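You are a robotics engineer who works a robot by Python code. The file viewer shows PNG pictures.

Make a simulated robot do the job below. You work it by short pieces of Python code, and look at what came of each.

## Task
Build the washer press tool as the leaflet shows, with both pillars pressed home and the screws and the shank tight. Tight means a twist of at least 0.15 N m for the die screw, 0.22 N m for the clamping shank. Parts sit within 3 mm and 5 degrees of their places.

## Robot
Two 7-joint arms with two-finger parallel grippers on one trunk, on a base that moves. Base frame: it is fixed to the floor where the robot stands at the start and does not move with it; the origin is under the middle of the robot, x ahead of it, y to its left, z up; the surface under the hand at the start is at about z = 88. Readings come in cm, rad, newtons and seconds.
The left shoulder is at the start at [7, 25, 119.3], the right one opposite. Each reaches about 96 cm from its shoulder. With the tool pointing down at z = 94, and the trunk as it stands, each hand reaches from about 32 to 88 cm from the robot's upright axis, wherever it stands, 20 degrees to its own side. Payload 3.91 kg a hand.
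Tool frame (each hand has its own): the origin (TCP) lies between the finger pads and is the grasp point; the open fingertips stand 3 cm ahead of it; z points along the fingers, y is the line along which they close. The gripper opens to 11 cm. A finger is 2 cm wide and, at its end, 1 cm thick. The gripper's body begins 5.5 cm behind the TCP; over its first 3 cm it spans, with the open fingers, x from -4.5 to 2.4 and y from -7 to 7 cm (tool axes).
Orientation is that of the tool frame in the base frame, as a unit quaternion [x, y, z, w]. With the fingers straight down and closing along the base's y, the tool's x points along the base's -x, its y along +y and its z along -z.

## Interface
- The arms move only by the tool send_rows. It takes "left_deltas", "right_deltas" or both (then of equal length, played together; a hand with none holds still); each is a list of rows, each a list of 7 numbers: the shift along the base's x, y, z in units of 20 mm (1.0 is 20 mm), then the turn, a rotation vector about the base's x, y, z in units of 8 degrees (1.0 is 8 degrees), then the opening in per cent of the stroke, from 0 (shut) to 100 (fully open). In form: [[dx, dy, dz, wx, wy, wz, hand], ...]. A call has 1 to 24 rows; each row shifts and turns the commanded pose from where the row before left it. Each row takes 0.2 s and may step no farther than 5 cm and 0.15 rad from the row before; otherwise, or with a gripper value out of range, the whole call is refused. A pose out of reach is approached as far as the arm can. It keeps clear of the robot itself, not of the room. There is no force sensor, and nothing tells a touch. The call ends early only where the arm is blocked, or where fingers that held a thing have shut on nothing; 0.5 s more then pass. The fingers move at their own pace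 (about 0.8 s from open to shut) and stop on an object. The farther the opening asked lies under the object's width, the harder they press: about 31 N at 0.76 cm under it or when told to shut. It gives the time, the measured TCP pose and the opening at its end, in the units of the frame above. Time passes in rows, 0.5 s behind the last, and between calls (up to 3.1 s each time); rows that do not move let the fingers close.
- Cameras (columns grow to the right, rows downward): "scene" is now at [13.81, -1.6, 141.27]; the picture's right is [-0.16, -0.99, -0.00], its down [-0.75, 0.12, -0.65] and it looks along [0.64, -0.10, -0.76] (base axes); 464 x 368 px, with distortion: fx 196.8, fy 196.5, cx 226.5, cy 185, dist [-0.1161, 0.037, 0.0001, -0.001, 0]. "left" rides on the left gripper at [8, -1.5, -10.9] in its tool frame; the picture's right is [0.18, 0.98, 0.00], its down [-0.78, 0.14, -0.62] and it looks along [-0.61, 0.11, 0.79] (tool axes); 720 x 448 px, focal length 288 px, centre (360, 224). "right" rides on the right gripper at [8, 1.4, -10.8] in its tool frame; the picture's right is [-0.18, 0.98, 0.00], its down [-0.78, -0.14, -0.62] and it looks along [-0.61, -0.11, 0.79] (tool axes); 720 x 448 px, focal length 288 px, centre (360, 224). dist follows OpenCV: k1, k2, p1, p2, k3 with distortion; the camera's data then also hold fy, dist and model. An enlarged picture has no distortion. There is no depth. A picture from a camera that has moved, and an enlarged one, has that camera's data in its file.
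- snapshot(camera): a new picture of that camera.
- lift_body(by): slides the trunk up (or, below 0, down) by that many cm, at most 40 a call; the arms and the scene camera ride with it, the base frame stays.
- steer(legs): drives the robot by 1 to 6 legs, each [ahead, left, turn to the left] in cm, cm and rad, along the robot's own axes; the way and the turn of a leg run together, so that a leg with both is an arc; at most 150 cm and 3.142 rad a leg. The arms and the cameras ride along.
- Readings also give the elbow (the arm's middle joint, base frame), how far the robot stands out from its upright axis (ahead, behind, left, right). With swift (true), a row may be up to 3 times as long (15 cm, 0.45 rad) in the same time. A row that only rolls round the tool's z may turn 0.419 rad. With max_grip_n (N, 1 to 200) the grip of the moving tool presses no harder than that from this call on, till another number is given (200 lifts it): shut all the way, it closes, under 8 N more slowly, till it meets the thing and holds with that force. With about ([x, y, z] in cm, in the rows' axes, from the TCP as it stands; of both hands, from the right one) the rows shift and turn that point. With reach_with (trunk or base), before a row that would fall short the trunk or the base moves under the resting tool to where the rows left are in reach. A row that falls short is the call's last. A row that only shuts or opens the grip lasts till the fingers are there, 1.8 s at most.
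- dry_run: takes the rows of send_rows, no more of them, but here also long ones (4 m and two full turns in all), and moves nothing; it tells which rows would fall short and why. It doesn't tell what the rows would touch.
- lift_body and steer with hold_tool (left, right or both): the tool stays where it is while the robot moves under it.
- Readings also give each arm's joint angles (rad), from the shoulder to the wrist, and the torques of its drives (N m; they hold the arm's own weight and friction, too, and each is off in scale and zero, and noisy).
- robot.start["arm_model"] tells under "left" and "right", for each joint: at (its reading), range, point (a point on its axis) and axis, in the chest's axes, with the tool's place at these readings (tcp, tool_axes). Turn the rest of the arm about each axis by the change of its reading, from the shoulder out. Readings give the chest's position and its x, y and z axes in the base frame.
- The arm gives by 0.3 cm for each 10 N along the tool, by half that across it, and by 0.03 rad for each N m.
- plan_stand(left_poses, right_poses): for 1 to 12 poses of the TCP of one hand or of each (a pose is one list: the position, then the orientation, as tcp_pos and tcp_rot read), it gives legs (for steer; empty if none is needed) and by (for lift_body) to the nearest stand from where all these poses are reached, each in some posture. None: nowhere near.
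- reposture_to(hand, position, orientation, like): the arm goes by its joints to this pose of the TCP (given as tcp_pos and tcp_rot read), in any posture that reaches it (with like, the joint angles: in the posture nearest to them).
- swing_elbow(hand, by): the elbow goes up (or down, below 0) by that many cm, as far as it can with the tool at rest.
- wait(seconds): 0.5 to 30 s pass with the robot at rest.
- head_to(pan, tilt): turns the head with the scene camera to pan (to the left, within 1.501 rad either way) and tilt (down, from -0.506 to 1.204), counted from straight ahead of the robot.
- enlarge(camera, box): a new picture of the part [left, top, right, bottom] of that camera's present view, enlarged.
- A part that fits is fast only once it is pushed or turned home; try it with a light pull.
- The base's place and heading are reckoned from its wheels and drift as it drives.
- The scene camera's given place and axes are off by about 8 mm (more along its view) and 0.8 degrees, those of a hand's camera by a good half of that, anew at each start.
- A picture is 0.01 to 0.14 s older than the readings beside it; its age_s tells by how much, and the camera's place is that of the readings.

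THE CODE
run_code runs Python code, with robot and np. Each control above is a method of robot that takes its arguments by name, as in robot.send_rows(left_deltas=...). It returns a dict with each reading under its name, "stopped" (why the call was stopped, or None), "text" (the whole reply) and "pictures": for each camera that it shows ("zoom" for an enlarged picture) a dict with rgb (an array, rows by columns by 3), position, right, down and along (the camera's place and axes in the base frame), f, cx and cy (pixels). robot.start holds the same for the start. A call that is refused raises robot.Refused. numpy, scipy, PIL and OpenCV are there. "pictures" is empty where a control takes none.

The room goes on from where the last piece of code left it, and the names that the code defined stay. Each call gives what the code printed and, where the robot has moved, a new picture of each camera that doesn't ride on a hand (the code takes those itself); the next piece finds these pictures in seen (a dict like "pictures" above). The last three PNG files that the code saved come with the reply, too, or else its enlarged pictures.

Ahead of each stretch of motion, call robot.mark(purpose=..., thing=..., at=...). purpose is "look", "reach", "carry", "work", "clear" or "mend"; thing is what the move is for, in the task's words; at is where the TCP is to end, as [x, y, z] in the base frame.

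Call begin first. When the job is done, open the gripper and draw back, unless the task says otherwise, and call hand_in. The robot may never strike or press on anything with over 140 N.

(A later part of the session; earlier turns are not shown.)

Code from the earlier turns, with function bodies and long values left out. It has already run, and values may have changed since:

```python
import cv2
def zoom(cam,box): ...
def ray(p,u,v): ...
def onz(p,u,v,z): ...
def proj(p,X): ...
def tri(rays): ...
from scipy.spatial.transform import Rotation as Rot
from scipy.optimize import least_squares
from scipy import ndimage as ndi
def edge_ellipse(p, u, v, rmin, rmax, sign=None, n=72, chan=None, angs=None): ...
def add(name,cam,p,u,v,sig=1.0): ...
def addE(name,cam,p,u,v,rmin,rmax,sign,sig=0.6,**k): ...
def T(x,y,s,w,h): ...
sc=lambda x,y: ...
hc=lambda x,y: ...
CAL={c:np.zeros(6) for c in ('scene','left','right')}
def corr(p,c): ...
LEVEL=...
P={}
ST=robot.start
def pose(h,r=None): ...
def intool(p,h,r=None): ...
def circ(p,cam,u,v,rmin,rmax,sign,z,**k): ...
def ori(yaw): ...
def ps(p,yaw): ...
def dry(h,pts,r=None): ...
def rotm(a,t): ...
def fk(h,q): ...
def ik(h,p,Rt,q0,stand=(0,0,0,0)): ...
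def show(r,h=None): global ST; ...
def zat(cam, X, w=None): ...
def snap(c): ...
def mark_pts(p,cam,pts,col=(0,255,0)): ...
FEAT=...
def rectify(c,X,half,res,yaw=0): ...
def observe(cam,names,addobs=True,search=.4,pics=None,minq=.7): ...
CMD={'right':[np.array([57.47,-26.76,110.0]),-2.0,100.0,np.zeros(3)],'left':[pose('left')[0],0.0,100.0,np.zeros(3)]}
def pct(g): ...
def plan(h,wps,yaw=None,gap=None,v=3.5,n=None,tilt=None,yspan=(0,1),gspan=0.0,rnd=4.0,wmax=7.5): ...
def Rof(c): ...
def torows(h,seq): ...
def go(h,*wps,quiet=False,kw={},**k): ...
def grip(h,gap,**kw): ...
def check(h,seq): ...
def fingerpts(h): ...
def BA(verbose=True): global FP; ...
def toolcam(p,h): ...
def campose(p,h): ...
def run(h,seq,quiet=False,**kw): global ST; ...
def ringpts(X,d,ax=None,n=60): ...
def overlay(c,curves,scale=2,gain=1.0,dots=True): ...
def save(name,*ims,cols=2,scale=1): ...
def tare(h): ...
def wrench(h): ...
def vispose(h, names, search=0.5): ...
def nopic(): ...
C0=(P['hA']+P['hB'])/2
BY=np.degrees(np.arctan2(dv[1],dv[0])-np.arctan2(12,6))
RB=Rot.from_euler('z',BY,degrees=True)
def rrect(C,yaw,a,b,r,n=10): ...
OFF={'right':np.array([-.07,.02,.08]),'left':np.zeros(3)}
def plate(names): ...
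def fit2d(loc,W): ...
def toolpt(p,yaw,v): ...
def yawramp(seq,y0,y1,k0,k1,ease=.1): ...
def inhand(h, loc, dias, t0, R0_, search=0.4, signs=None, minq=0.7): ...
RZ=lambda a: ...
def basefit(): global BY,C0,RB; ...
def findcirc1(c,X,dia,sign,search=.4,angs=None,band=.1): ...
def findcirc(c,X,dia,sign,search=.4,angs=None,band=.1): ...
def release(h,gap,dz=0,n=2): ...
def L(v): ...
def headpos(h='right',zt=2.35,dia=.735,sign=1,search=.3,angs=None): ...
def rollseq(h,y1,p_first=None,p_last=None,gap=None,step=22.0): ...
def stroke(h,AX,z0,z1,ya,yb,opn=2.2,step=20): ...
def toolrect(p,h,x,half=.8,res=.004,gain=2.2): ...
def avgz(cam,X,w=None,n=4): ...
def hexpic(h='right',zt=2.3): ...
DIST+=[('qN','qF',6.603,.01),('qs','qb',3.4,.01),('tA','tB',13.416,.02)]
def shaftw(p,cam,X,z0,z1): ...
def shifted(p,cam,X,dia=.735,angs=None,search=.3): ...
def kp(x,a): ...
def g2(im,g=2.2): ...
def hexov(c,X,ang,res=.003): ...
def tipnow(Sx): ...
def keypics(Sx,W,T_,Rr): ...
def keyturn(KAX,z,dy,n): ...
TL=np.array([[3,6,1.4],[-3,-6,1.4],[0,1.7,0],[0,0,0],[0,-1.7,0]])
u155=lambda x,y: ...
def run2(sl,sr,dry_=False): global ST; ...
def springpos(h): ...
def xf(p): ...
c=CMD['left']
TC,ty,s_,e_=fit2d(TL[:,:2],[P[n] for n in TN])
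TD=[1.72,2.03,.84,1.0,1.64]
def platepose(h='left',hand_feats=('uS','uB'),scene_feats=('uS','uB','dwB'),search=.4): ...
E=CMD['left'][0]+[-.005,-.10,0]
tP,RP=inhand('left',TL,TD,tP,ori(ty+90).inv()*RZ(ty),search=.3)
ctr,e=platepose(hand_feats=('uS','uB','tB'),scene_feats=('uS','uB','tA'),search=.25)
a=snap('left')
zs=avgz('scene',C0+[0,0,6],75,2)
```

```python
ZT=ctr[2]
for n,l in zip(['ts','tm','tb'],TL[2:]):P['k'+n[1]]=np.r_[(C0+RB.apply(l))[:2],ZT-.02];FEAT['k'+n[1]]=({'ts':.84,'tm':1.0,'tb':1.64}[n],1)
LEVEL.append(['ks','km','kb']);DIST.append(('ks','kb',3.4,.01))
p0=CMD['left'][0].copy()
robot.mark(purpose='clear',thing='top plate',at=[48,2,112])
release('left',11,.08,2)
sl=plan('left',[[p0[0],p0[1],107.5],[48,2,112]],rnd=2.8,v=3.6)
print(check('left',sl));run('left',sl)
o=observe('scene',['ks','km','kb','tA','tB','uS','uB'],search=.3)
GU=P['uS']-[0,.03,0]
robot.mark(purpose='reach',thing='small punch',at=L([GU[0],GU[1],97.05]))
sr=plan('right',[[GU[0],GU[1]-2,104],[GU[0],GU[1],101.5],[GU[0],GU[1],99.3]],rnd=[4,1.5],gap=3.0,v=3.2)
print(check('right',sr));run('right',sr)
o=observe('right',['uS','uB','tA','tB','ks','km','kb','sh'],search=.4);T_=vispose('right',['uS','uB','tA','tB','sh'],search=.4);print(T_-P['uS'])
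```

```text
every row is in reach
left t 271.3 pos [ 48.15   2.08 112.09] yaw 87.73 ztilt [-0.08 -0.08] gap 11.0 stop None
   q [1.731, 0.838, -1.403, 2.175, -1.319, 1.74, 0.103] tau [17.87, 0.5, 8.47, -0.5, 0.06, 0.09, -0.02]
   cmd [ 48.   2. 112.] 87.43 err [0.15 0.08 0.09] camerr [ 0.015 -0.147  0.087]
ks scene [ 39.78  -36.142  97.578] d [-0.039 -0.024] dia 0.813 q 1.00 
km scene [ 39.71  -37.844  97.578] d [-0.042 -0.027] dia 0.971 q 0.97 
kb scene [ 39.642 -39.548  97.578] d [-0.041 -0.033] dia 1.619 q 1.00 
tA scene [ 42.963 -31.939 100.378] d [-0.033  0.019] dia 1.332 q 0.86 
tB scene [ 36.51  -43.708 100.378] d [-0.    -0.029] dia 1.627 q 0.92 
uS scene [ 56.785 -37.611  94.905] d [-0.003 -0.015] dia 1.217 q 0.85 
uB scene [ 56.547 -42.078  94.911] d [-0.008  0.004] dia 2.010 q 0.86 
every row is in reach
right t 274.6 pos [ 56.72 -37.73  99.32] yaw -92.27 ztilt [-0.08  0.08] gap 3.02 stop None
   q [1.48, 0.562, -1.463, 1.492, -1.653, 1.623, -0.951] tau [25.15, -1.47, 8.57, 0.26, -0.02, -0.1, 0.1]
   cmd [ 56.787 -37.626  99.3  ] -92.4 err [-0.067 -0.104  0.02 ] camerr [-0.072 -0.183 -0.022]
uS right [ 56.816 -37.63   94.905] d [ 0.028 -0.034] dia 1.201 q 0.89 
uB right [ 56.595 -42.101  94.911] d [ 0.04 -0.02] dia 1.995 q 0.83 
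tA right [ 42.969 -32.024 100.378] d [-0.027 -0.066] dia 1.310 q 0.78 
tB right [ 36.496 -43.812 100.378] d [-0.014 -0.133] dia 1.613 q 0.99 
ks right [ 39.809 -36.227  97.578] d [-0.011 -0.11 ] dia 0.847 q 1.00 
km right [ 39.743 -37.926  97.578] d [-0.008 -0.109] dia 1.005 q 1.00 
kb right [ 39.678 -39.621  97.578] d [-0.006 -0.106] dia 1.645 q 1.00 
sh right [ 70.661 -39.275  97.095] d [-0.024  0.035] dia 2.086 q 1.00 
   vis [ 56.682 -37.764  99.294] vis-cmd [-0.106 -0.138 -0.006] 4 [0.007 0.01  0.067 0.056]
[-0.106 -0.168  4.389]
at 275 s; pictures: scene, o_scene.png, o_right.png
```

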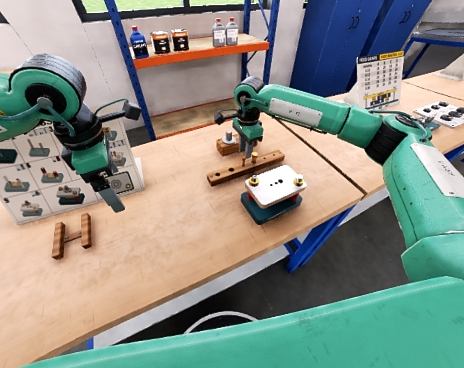

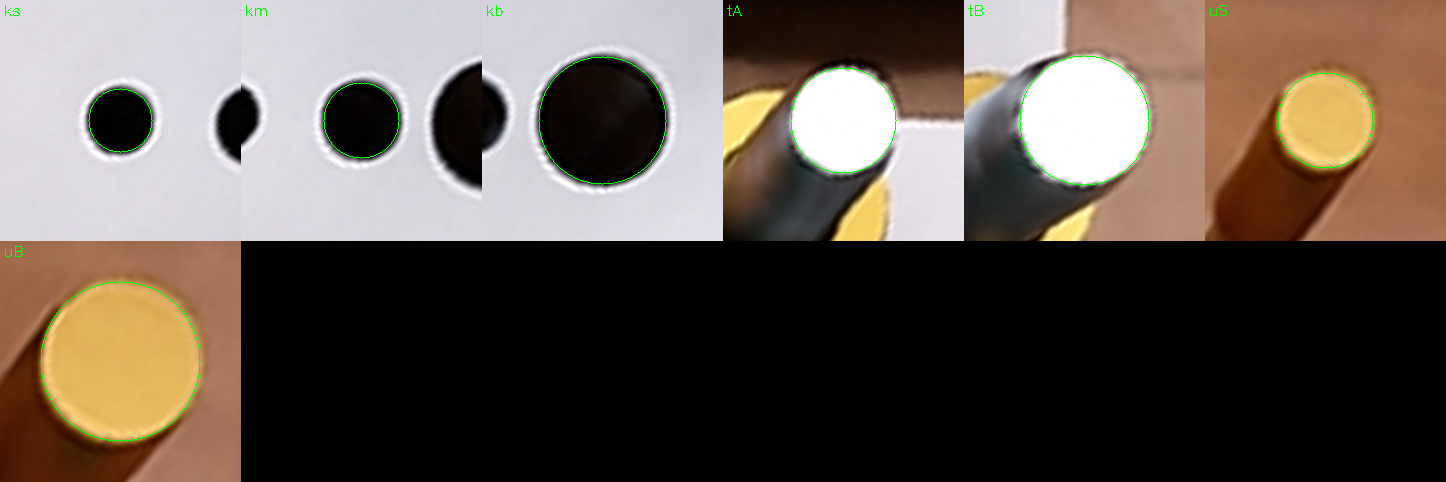

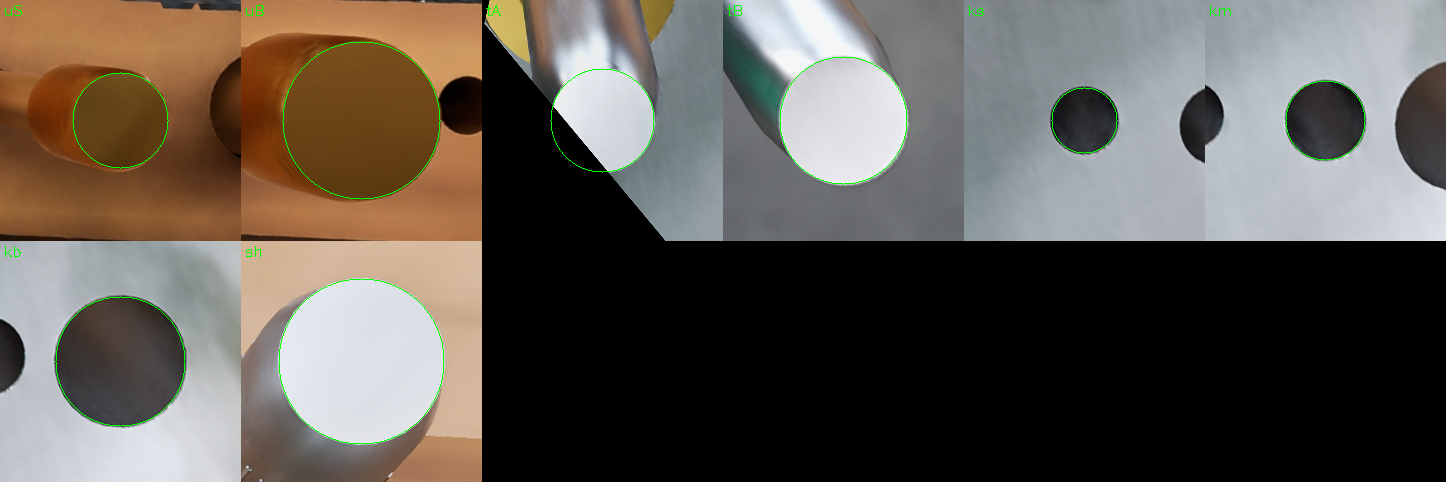

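```python
BA(False);basefit()
GU=CMD['right'][0]+[.1,.175,0];GU[2]=97.06
go('right',GU,n=3,quiet=True);grip('right',0)
hx,_,p1=headpos(zt=2.15,dia=1.2,sign=-1)
assert 1.0<ST['right_finger_gap']<1.4
OFF['right']=np.array([-.1,-.14,.02])
E=P['ks']-OFF['right']-ori(-92.4).apply([hx[0],hx[1],0])
robot.mark(purpose='carry',thing='small punch',at=L([E[0],E[1],100.8]))
seq=plan('right',[[GU[0],GU[1],108.3],[E[0],E[1],108.3],[E[0],E[1],106.9]],rnd=[5,1.3],v=2.7)
print(check('right',seq));run('right',seq);tare('right')
KF=['km','kb','tA','tB','ks'];o=observe('right',KF,search=.3);T_=vispose('right',KF,search=.3)
hx,_,p2=headpos(zt=2.15,dia=1.2,sign=-1)
za=avgz('right',P['ks']+[0,0,1],70,3);zb=avgz('scene',P['ks']+[0,0,1],22,3)
save('a.png',overlay(p1,[],1.3,1.5),overlay(p2,[],1.3,1.5),overlay(za,[],1.3,1.3),overlay(zb,[],1.55,1.0))
```

```text
cost 47.82974118757096 643 2.658928207839511 FP [0.974 0.061 3.002]
scene [-0.016  0.065  0.632] [0.614 0.067 0.204] [0.075 0.084 0.073] [0.078 0.072 0.068]
left [-0.145 -0.271 -0.392] [-0.365 -0.225 -0.181] [0.025 0.04  0.056] [0.084 0.075 0.057]
right [-0.116  0.006 -1.17 ] [-0.558  0.386  0.313] [0.017 0.035 0.053] [0.046 0.048 0.044]
base [ 39.761 -37.831  90.747] -2.295460203471872 0.9991263619306182 0.010717337794471328
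right t 276.3 pos [ 56.83 -37.6   97.12] yaw -92.27 ztilt [-0.16  0.17] gap 1.13 stop None
   q [1.452, 0.555, -1.475, 1.484, -1.674, 1.593, -0.953] tau [25.27, -1.01, 8.13, 0.59, -0.07, -0.07, 0.14]
   cmd [ 56.887 -37.451  97.06 ] -92.4 err [-0.057 -0.149  0.06 ] camerr [-0.039 -0.058  0.063]
   head in tool [0.047 0.003 2.15 ] 1.185 0.8333333333333334
every row is in reach
right t 279.5 pos [ 39.88 -36.1  106.9 ] yaw -92.43 ztilt [-0.24  0.09] gap 1.13 stop None
   q [1.555, 0.857, -1.372, 2.065, -1.491, 1.74, -0.663] tau [19.81, -1.34, 7.78, -0.9, -0.12, -0.08, 0.14]
   cmd [ 39.902 -36.063 106.9  ] -92.4 err [-0.022 -0.037  0.   ] camerr [-0.009 -0.105  0.095]
km right [ 39.764 -37.879  97.54 ] d [ 0.029 -0.024] dia 1.014 q 0.53 REJ
kb right [ 39.88  -39.618  97.538] d [ 0.218 -0.066] dia 1.628 q 0.36 REJ
tA right [ 43.021 -31.956 100.361] d [0.032 0.002] dia 1.301 q 0.96 
tB right [ 36.724 -43.786 100.355] d [ 0.203 -0.09 ] dia 1.623 q 0.54 REJ
ks right [ 39.838 -36.181  97.542] d [ 0.031 -0.025] dia 0.850 q 0.79 
   vis [ 39.86  -36.183 106.918] vis-cmd [-0.041 -0.12   0.018] 2 [0.009 0.009]
   head in tool [0.051 0.005 2.15 ] 1.18 0.8472222222222222
at 280 s; pictures: scene, o_right.png, a.png
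```

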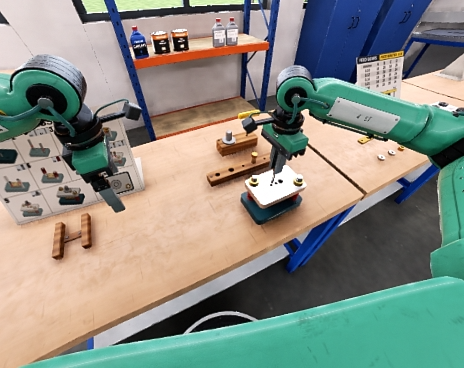

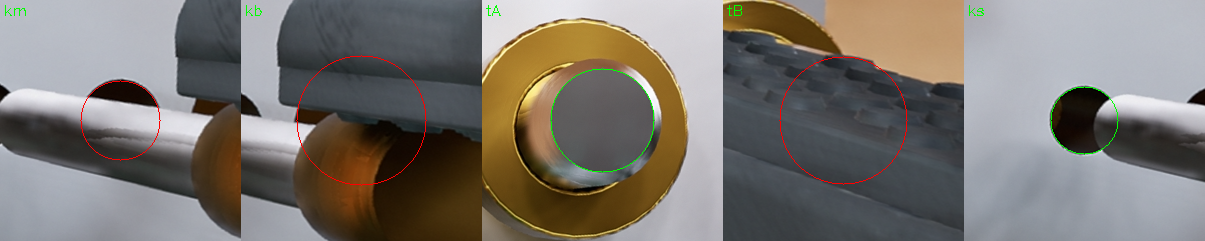

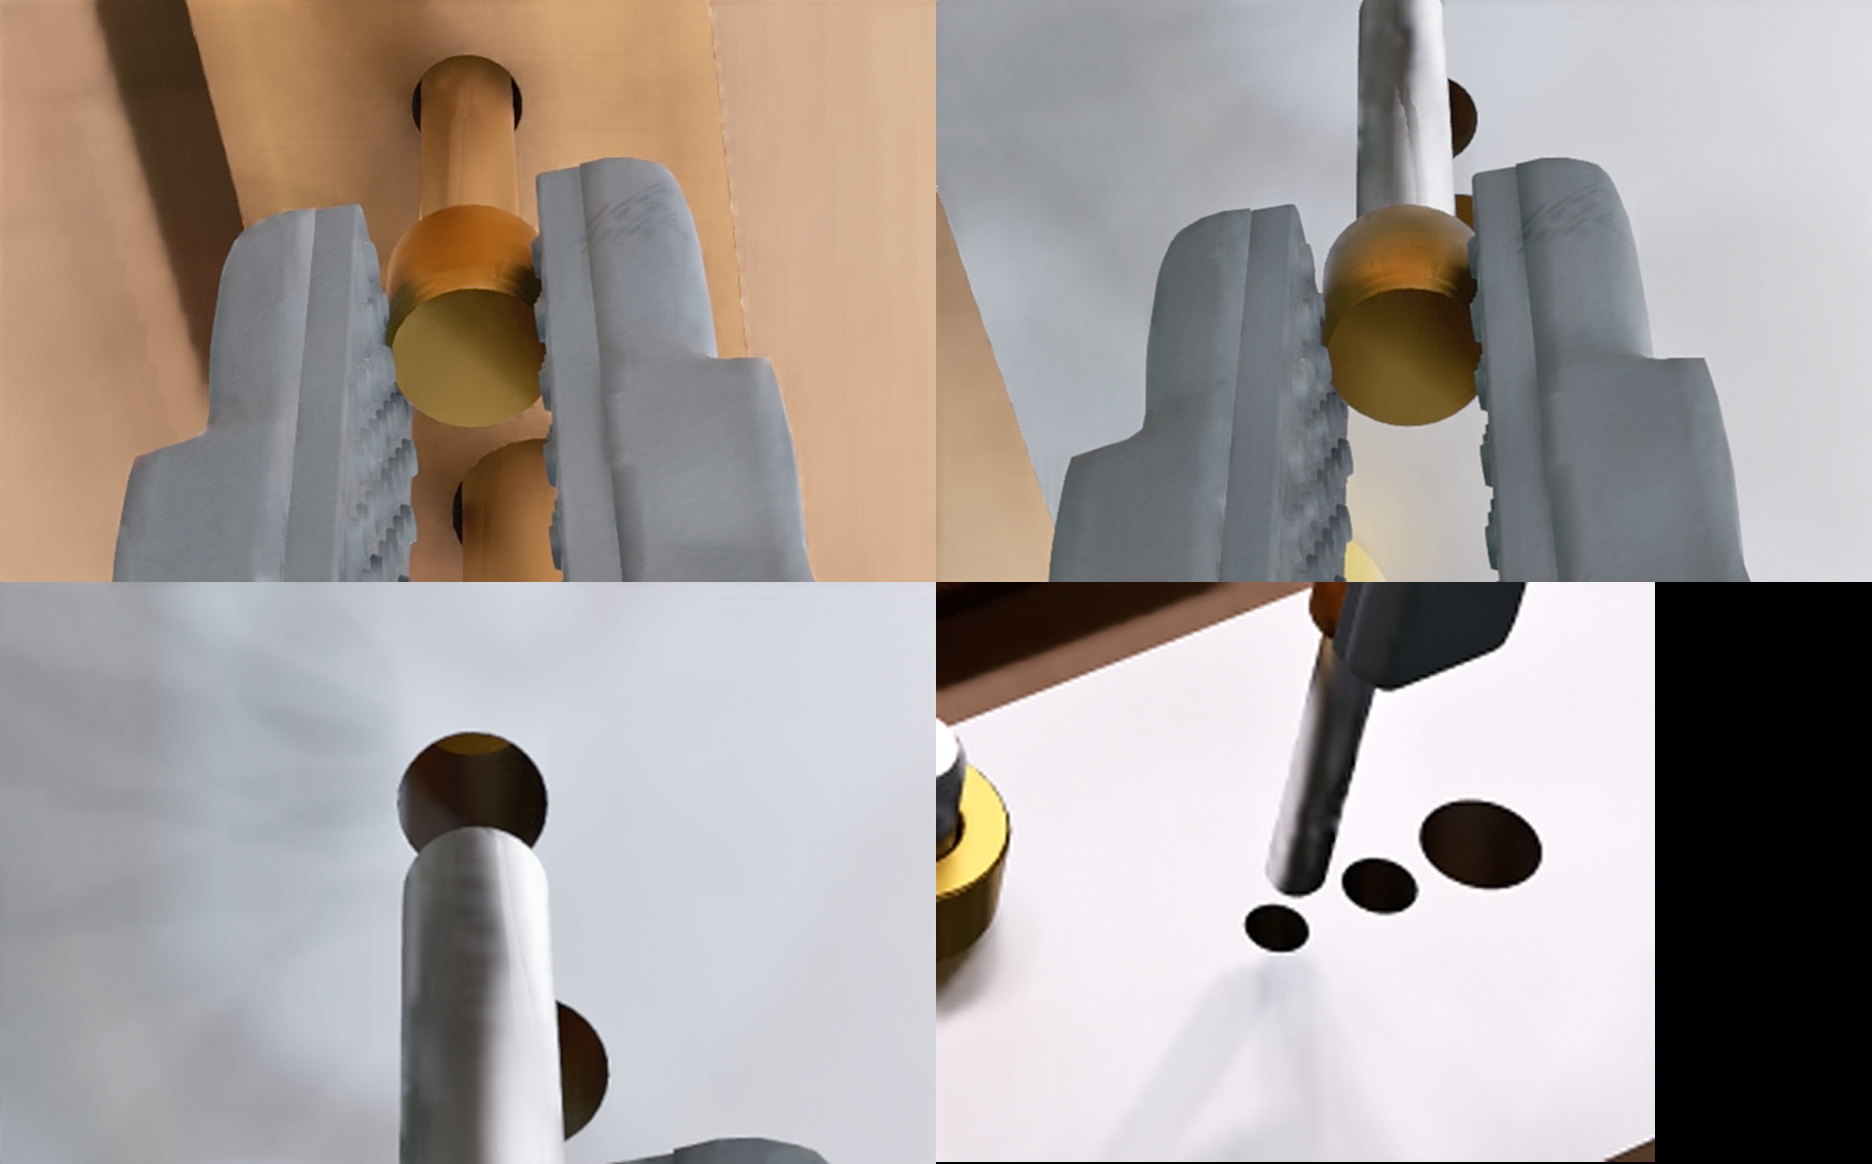

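```python
def axisoff(c,X,z0,z1,dia,tol=.25):
    v=np.array(X)-c['position'];n=np.array([-v[1],v[0],0]);n/=np.linalg.norm(n);g=np.sqrt(c['rgb'].astype(float)+4);s=np.arange(-dia/2-tol-.1,dia/2+tol+.1,.004);D=0
    for zz in np.linspace(z0,z1,21):
        uv=proj(c,np.array(X)+[0,0,zz]+s[:,None]*n);pr=np.stack([ndi.gaussian_filter1d(ndi.map_coordinates(g[...,k],[uv[:,1],uv[:,0]],order=1),2,order=1) for k in range(3)],-1);D=D+np.linalg.norm(pr,axis=1)**.5
    best=None
    for w in np.arange(dia-.05,dia+.05,.004):
        k=int(round(w/.004));sc_=D[:-k]*D[k:];i=sc_.argmax()
        if best is None or sc_[i]>best[0]:best=(sc_[i],(s[i]+s[i+k])/2,w)
    return n[:2],best[1],best[2]
def tipoff(name,dia,z0,z1,ha=None,w=70,ws=22,ref=None):
    H=P[name];za=avgz('right',H+[0,0,1],w,3);zb=avgz('scene',H+[0,0,1],ws,3);ref=ref or name
    ca=shifted(za,'right',P[ref],FEAT[ref][0],angs=ha,search=.25);cb=shifted(zb,'scene',P[ref],FEAT[ref][0]-.02,search=.2)
    A=[axisoff(c,H,z0,z1,dia) for c in(ca,cb)];d=np.linalg.solve([a[0] for a in A],[a[1] for a in A]);print('   axis - hole',d,[(round(a[1],3),round(a[2],3)) for a in A])
    W=H+np.r_[d,0];cv=[ringpts(H,FEAT[name][0],n=20),ringpts(W+[0,0,z0],dia,n=20),ringpts(W+[0,0,z1],dia,n=20)]
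    save('a.png',overlay(ca,cv,1.3,1.2),overlay(cb,cv,2));return np.r_[d,0],ca,cb
d,ca,cb=tipoff('ks',.78,1.4,2.3,np.arange(-20,180,4))
for zz in (1.0,1.2,1.4):
    X,dd,q=findcirc(ca,P['ks']+[0,0,zz],.78,0,search=.25,angs=np.arange(25,135,3));X2,d2,q2=findcirc(cb,P['ks']+[0,0,zz],.78,0,search=.3,angs=np.arange(75,190,3));print(zz,X-P['ks'],round(dd,2),X2-P['ks'],round(d2,2))
```

```text
shift right [ 0.034 -0.023  0.   ] 0.853 1.0
   shift scene [-0.034 -0.007  0.   ] 0.831 1.0
   axis - hole [-0.   -0.06] [(np.float64(0.012), np.float64(0.79)), (np.float64(-0.04), np.float64(0.782))]
1.0 [-0.007 -0.119  1.   ] 0.83 [ 0.006 -0.079  1.   ] 0.69
1.2 [ 0.012 -0.029  1.2  ] 0.81 [-0.122  0.067  1.2  ] 0.68
1.4 [0.03  0.059 1.4  ] 0.8 [-0.245  0.204  1.4  ] 0.68
at 280 s; pictures: a.png
```

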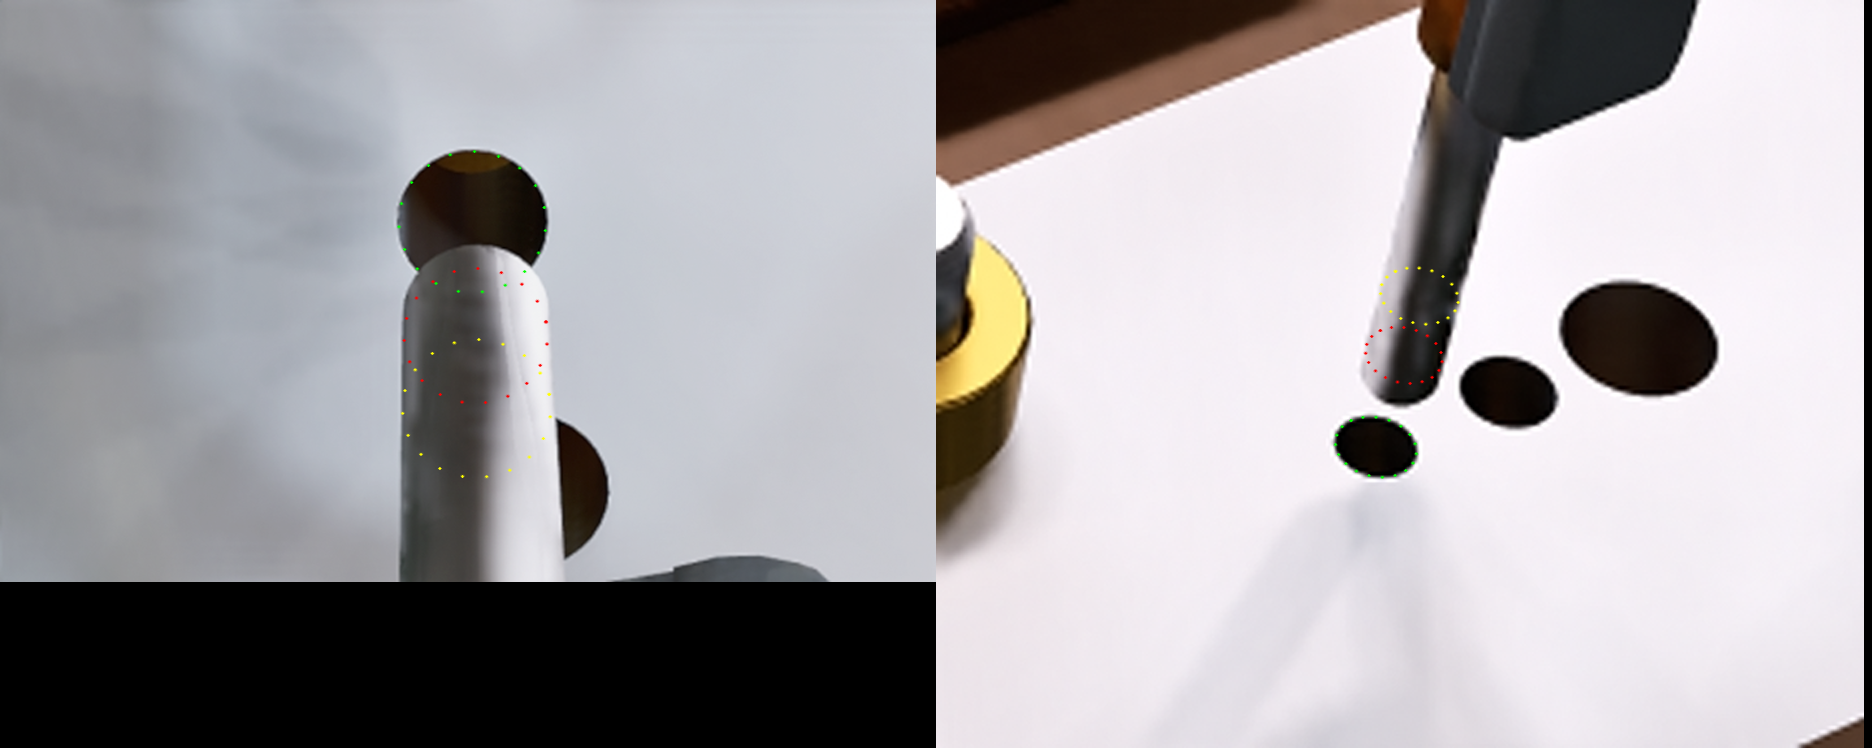

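```python
E=CMD['right'][0]-d-[0,0,.75]
go('right',E,n=3)
d,ca,cb=tipoff('ks',.78,.7,1.5,np.arange(10,150,4))
assert np.abs(d).max()<.07
E=CMD['right'][0]-d;c=CMD['right']
run('right',[[E-[0,0,dz],c[1],0.0,c[3]] for dz in (.05,.25,.55)])
F=wrench('right');hx,_,p2=headpos(zt=2.15,dia=1.2,sign=-1)
za=avgz('right',P['ks']+[0,0,1],70,2);zb=avgz('scene',P['ks']+[0,0,1],22,2)
T_=vispose('right',['tA','uB','sh','km'],search=.3)
save('a.png',overlay(za,[],1.3,1.3),overlay(zb,[],2))
```

```text
right t 280.5 pos [ 39.84 -36.11 106.29] yaw -92.43 ztilt [-0.08  0.08] gap 1.13 stop None
   q [1.543, 0.859, -1.377, 2.068, -1.504, 1.73, -0.663] tau [20.09, -2.09, 8.07, -0.86, -0.01, 0.0, 0.13]
   cmd [ 39.902 -36.003 106.15 ] -92.4 err [-0.062 -0.107  0.14 ] camerr [-0.053 -0.153 -0.012]
   shift right [-0.013 -0.008  0.   ] 0.847 1.0
   shift scene [-0.03  -0.018  0.   ] 0.837 0.81
   axis - hole [-0.06  -0.353] [(np.float64(0.016), np.float64(0.79)), (np.float64(-0.28), np.float64(0.798))]
Traceback (most recent call last):
  File "code101", line 5, in <module>
    assert np.abs(d).max()<.07
           ^^^^^^^^^^^^^^^^^^^
AssertionError
at 281 s; pictures: scene, a.png
```

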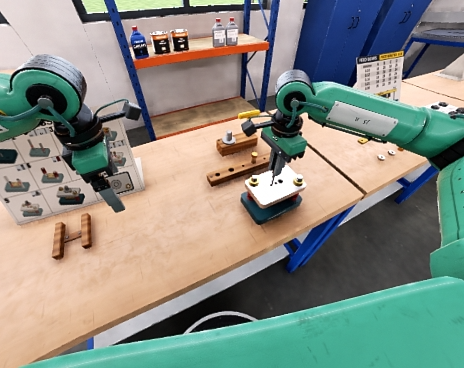

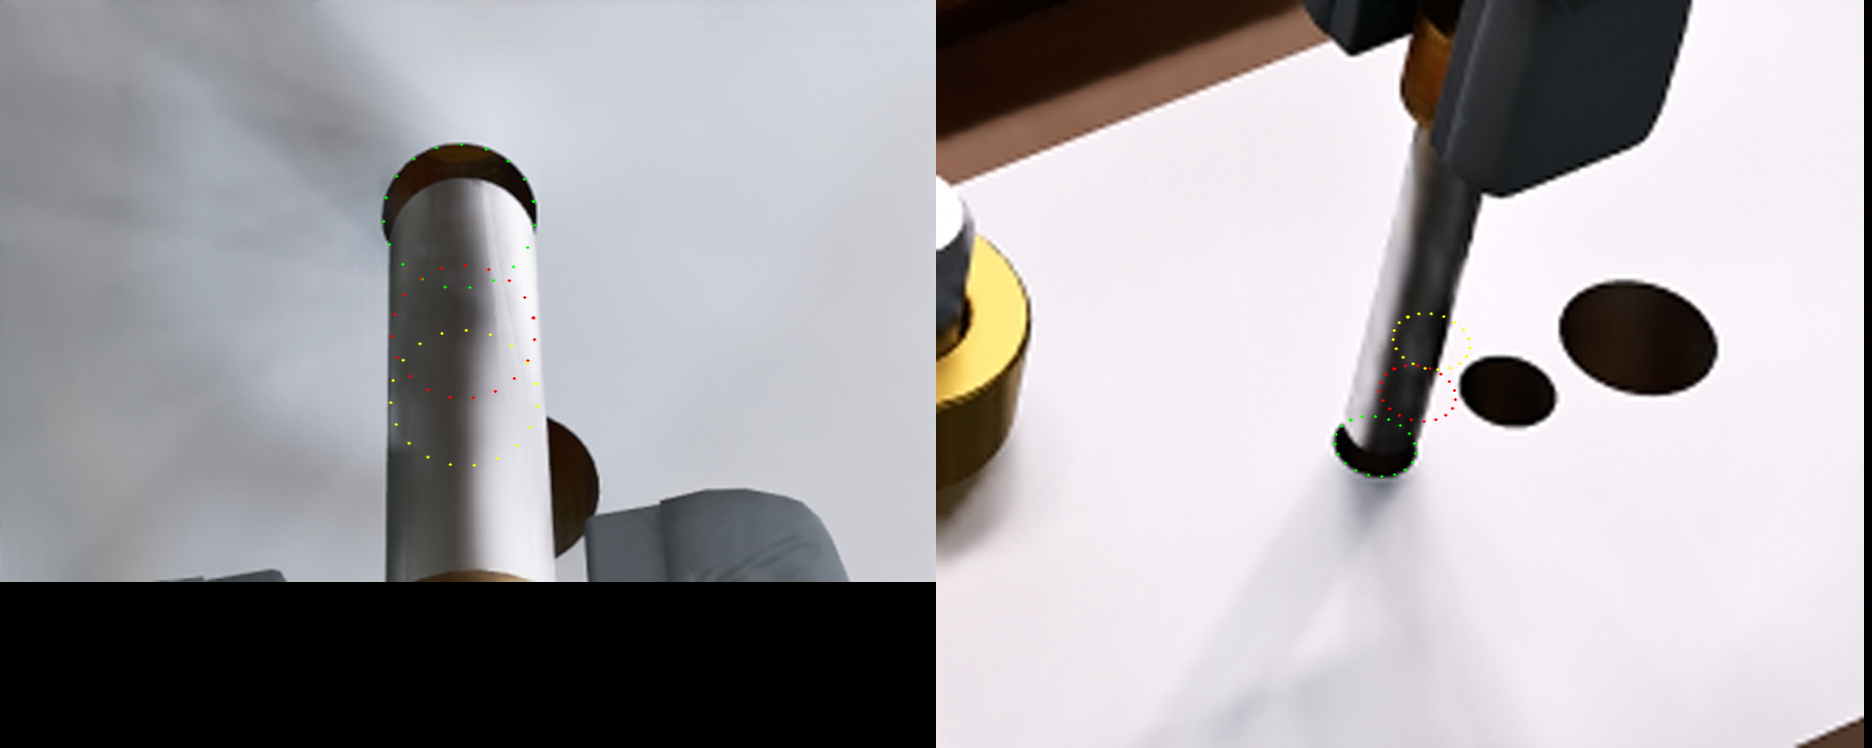

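```python
A=[axisoff(c,P['ks'],.7,1.5,.78,tol=.02) for c in(ca,cb)];d=np.linalg.solve([a[0] for a in A],[a[1] for a in A]);print(d,A)
X,dd,q=findcirc(ca,P['ks']+[0,0,.38],.78,0,search=.1,angs=np.arange(25,135,3));print(X-P['ks'],dd)
d=np.r_[(d+(X-P['ks'])[:2])/2,0];assert np.abs(d).max()<.07
E=CMD['right'][0]-d;c=CMD['right']
run('right',[[E-[0,0,dz],c[1],0.0,c[3]] for dz in (.05,.3,.6)])
F=wrench('right');hx,_,p2=headpos(zt=2.15,dia=1.2,sign=-1)
za=avgz('right',P['ks']+[0,0,1],70,2);zb=avgz('scene',P['ks']+[0,0,1],22,2)
T_=vispose('right',['tA','uB','sh'],search=.3)
save('a.png',overlay(za,[],1.3,1.3),overlay(zb,[],2))
```

```text
[ 0.012 -0.029] [(array([ 0.977, -0.211]), np.float64(0.01800000000000046), np.float64(0.79)), (array([0.745, 0.667]), np.float64(-0.009999999999999565), np.float64(0.782))]
[ 0.015 -0.019  0.38 ] 0.811419767495302
right t 281.4 pos [ 39.88 -35.99 105.6 ] yaw -92.43 ztilt [-0.24  0.09] gap 1.13 stop None
   q [1.532, 0.859, -1.382, 2.068, -1.515, 1.723, -0.663] tau [19.68, -1.22, 7.87, -0.89, -0.08, -0.18, 0.13]
   cmd [ 39.888 -35.98  105.55 ] -92.4 err [-0.008 -0.01   0.05 ] camerr [ 0.026 -0.184  0.114]
   load on hand [ 0.21  0.2   0.13 -0.14  0.07 -0.01]
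   head in tool [0.051 0.006 2.15 ] 1.181 0.875
   vis [ 39.892 -36.141 105.591] vis-cmd [ 0.003 -0.162  0.041] 2 [0.015 0.015]
at 281 s; pictures: scene, a.png
```

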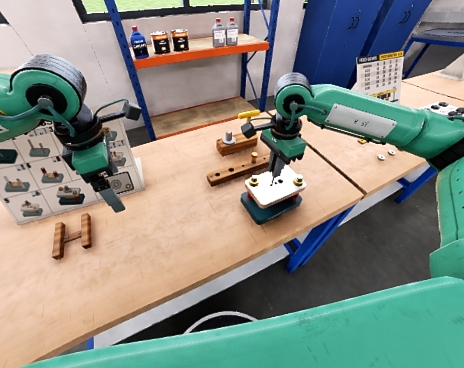

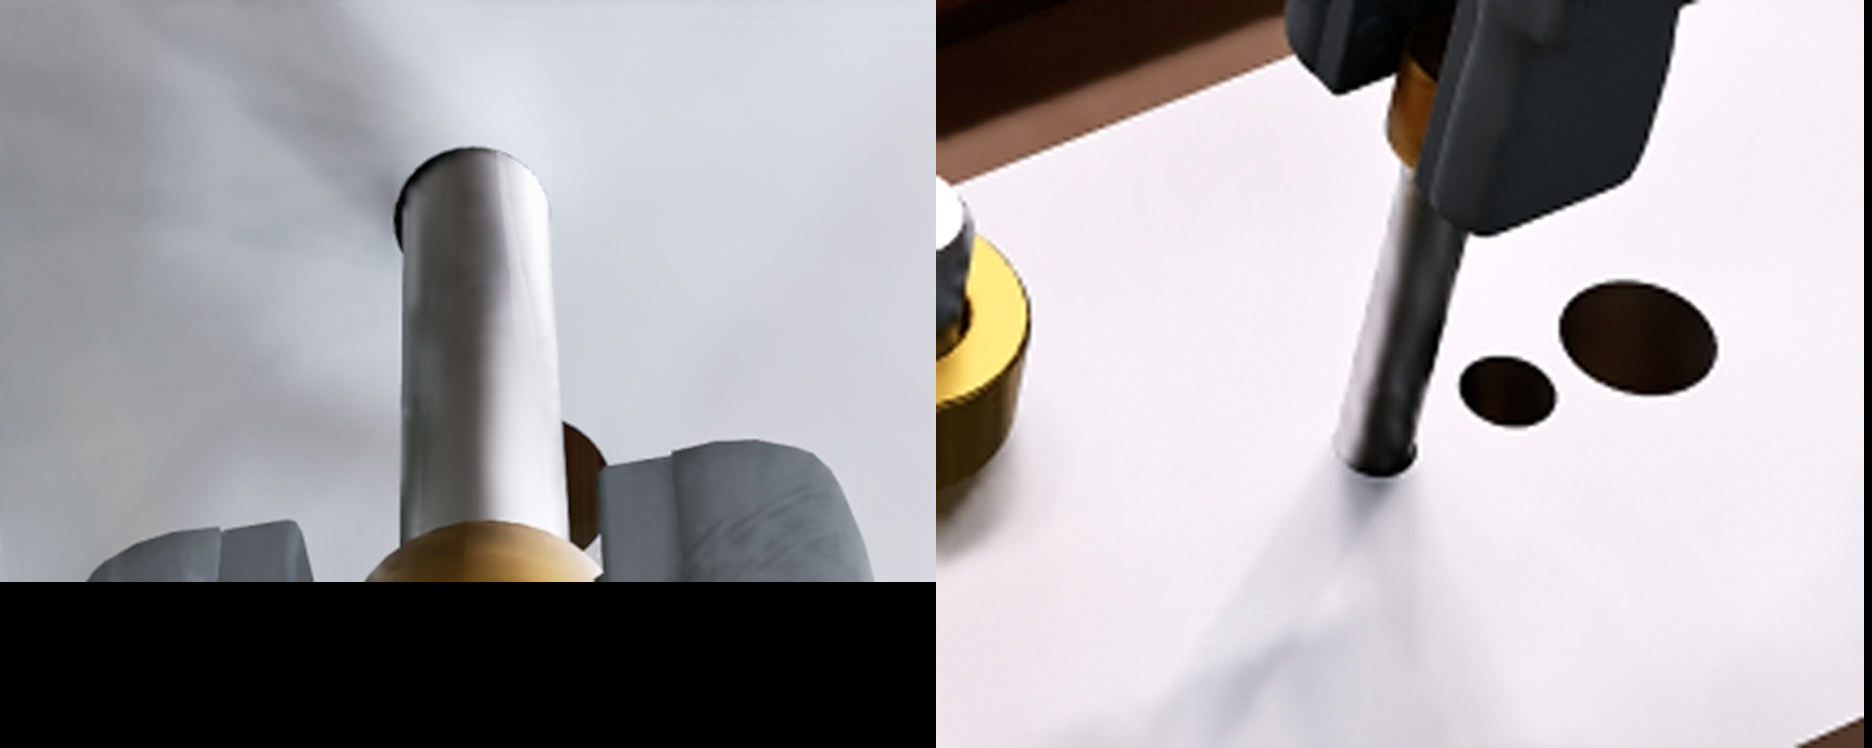

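```python
E=CMD['right'][0]+[-.025,-.01,0]
go('right',[E[0],E[1],101.35],n=6)
F=wrench('right');hx,_,p2=headpos(zt=2.15,dia=1.2,sign=-1);T_=vispose('right',['tA','uB','sh','kb'],search=.3)
assert T_[2]-CMD['right'][0][2]<.2 and abs(hx[0]-.05)<.06
go('right',[E[0],E[1],100.66],n=3)
F=wrench('right');hx,_,p2=headpos(zt=2.15,dia=1.2,sign=-1);T_=vispose('right',['tA','uB','sh','kb'],search=.3)
zb=avgz('scene',P['ks']+[0,0,1],22,2)
save('a.png',overlay(p2,[],1.3,1.3),overlay(zb,[],2))
```

```text
right t 283.0 pos [ 39.82 -35.96 101.36] yaw -92.43 ztilt [-0.08  0.08] gap 1.13 stop None
   q [1.463, 0.866, -1.417, 2.08, -1.597, 1.667, -0.668] tau [19.34, -1.31, 7.52, -0.53, -0.11, -0.12, 0.11]
   cmd [ 39.863 -35.99  101.35 ] -92.4 err [-0.043  0.03   0.01 ] camerr [-0.038 -0.144  0.076]
   load on hand [ 1.02 -0.18  0.97 -0.    0.21 -0.03]
   head in tool [0.046 0.01  2.15 ] 1.188 0.8333333333333334
   vis [ 39.821 -36.08  101.447] vis-cmd [-0.042 -0.09   0.097] 2 [0.005 0.005]
right t 283.7 pos [ 39.81 -36.02 101.  ] yaw -92.27 ztilt [0. 0.] gap 1.13 stop None
   q [1.457, 0.866, -1.421, 2.079, -1.607, 1.66, -0.668] tau [16.42, -1.79, 5.35, -0.53, -0.11, -0.37, 0.05]
   cmd [ 39.863 -35.99  100.66 ] -92.4 err [-0.053 -0.03   0.34 ] camerr [-0.104 -0.184  0.349]
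   load on hand [ 0.3  -1.03  7.84 -0.02  0.25 -0.09]
   head in tool [0.047 0.007 2.15 ] 1.184 0.8472222222222222
   vis [ 39.828 -36.096 101.044] vis-cmd [-0.035 -0.107  0.384] 3 [0.017 0.013 0.009]
at 284 s; pictures: scene, a.png
```

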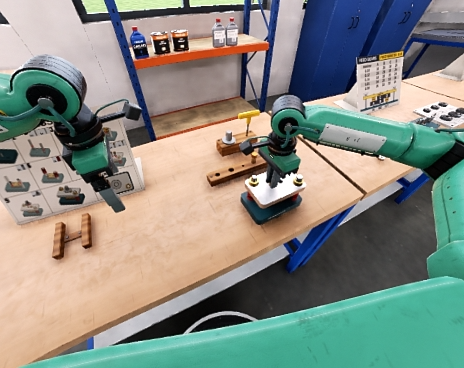

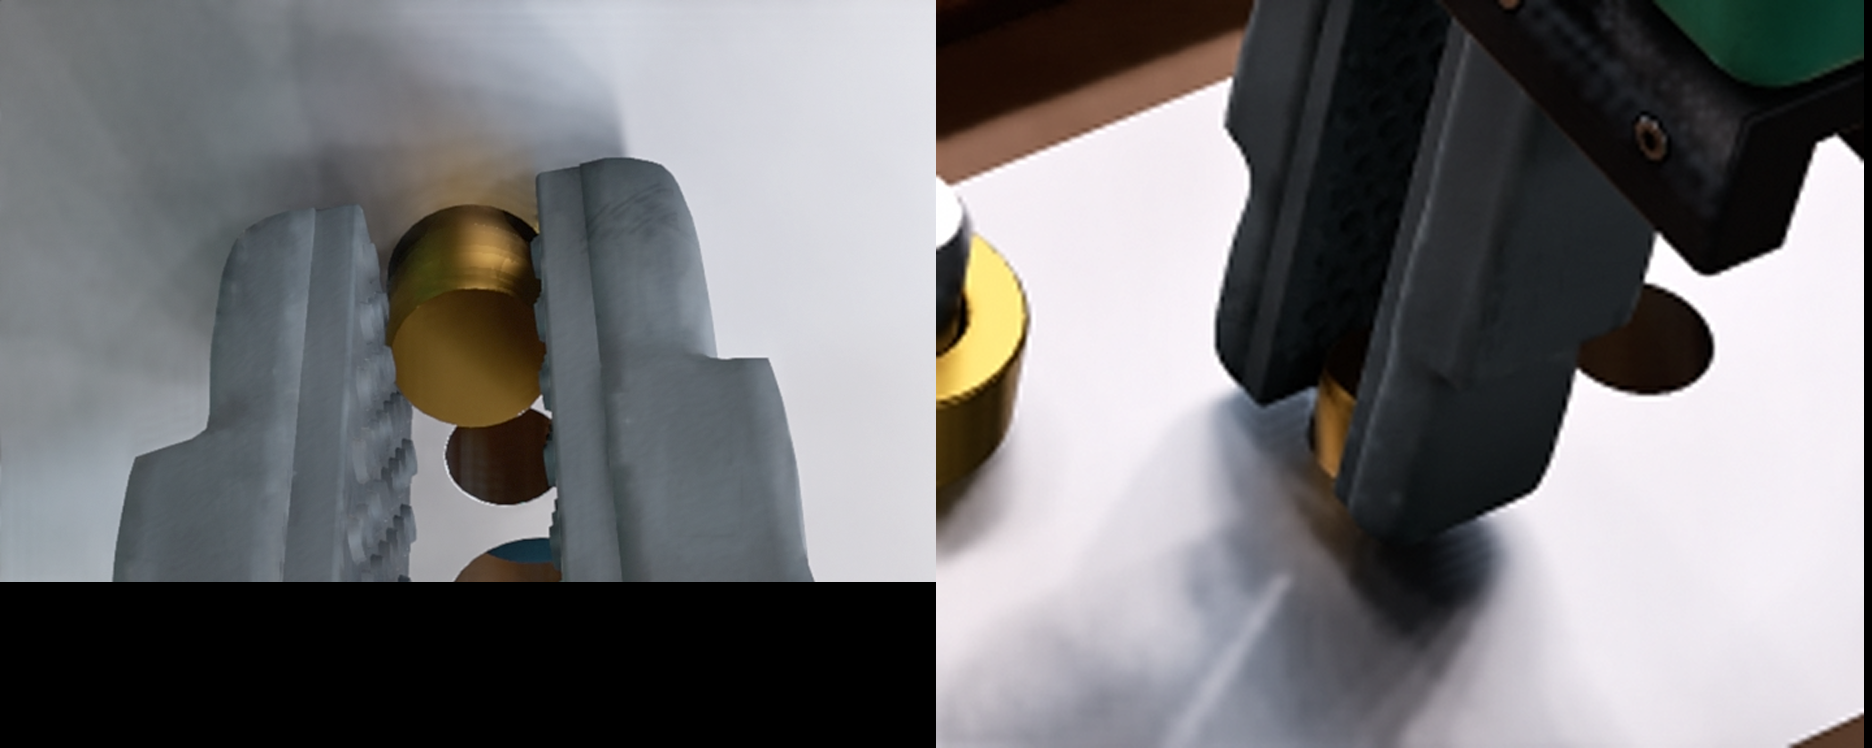

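```python
c=corr(p2,'right');t,Rr=campose(p2,'right');print('hole in tool',Rr.inv().apply(P['ks']-T_))
for zt in (3.3,3.4,3.5):
    X,dd,q=findcirc(c,t+Rr.apply([0,0,zt]),1.28,0,search=.2,angs=np.arange(35,130,3));print(zt,Rr.inv().apply(X-t),dd,q)
ok=np.abs((Rr.inv().apply(X-t)-Rr.inv().apply(P['ks']-T_))).max()<.1;assert ok
p0=CMD['right'][0].copy()
robot.mark(purpose='clear',thing='small punch',at=L([p0[0],p0[1],105]))
release('right',3.0,.25,2)
GU=P['uB']-[-.09,-.13,0]
robot.mark(purpose='reach',thing='big punch',at=L([GU[0],GU[1],96.9]))
sr=plan('right',[[p0[0],p0[1],105.3],[GU[0],GU[1],104.5],[GU[0],GU[1],99.0]],rnd=[2,3.5],gap=3.8,v=2.8)
run('right',sr)
hx,_,p1=headpos(zt=99.03-P['uB'][2],dia=2.0,sign=-1);save('a.png',p1,zat('scene',P['ks'],30))
```

```text
hole in tool [-0.065 -0.022  3.502]
3.3 [0.046 0.004 3.3  ] 1.2688207001956955 1.0
3.4 [-0.008 -0.005  3.4  ] 1.2713028634914816 1.0
3.5 [-0.069 -0.014  3.5  ] 1.2839077528849967 1.0
right t 287.3 pos [ 56.53 -41.95  98.89] yaw -92.27 ztilt [-0.16  0.17] gap 3.73 stop None
   q [1.466, 0.613, -1.443, 1.456, -1.665, 1.625, -1.042] tau [25.78, -1.47, 8.15, 0.33, -0.08, -0.11, 0.19]
   cmd [ 56.657 -41.967  99.   ] -92.4 err [-0.127  0.017 -0.11 ] camerr [-0.051 -0.058 -0.028]
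   head in tool [-0.125 -0.029  4.158] 2.005 0.8888888888888888
at 287 s; pictures: scene, a.png
```

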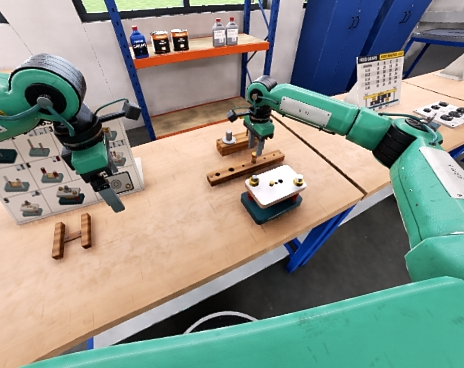

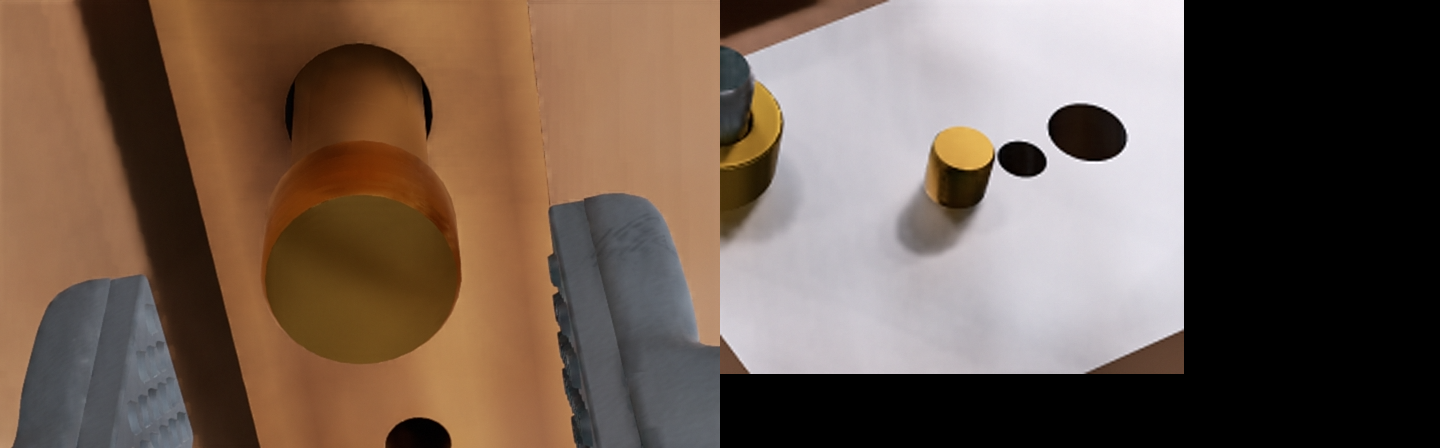

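```python
GU=CMD['right'][0]+ori(-92.4).apply([hx[0],hx[1],0]);GU[2]=96.93
go('right',GU,n=3,quiet=True);grip('right',0)
hx,_,p1=headpos(zt=2.12,dia=2.0,sign=-1)
assert 1.8<ST['right_finger_gap']<2.25
E=P['kb']-[-.04,-.12,0]-ori(-92.4).apply([hx[0],hx[1],0])
robot.mark(purpose='carry',thing='big punch',at=L([E[0],E[1],100.85]))
seq=plan('right',[[GU[0],GU[1],108.3],[E[0],E[1],108.3],[E[0],E[1],106.35]],rnd=[5,1.3],v=2.7)
print(check('right',seq));run('right',seq);tare('right')
h0,_,p2=headpos(zt=2.12,dia=2.0,sign=-1)
d,ca,cb=tipoff('kb',1.58,1.2,2.2,None,w=90,ws=26,ref='km')
```

```text
right t 289.1 pos [ 56.49 -42.06  96.95] yaw -92.27 ztilt [-0.24  0.09] gap 2.0 stop None
   q [1.454, 0.616, -1.477, 1.45, -1.669, 1.585, -1.047] tau [25.59, -1.88, 8.73, -0.08, -0.06, -0.06, 0.12]
   cmd [ 56.623 -42.091  96.93 ] -92.4 err [-0.133  0.031  0.02 ] camerr [ 0.1   -0.097  0.052]
   head in tool [ 0.061 -0.024  2.12 ] 2.003 0.8888888888888888
every row is in reach
right t 292.2 pos [ 39.71 -39.58 106.35] yaw -92.27 ztilt [-0.24  0.09] gap 2.0 stop None
   q [1.56, 0.929, -1.386, 2.042, -1.496, 1.73, -0.757] tau [19.73, -2.02, 8.03, -0.84, -0.11, -0.1, 0.17]
   cmd [ 39.724 -39.494 106.35 ] -92.4 err [-0.014 -0.086  0.   ] camerr [-0.138 -0.118  0.015]
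   head in tool [ 0.063 -0.023  2.12 ] 1.999 0.8472222222222222
   shift right [-0.031  0.078  0.   ] 1.026 0.74
   shift scene [-0.028 -0.017  0.   ] 0.99 1.0
   axis - hole [-0.026 -0.025] [(np.float64(-0.02), np.float64(1.598)), (np.float64(-0.036), np.float64(1.582))]
at 292 s; pictures: scene, a.png
```

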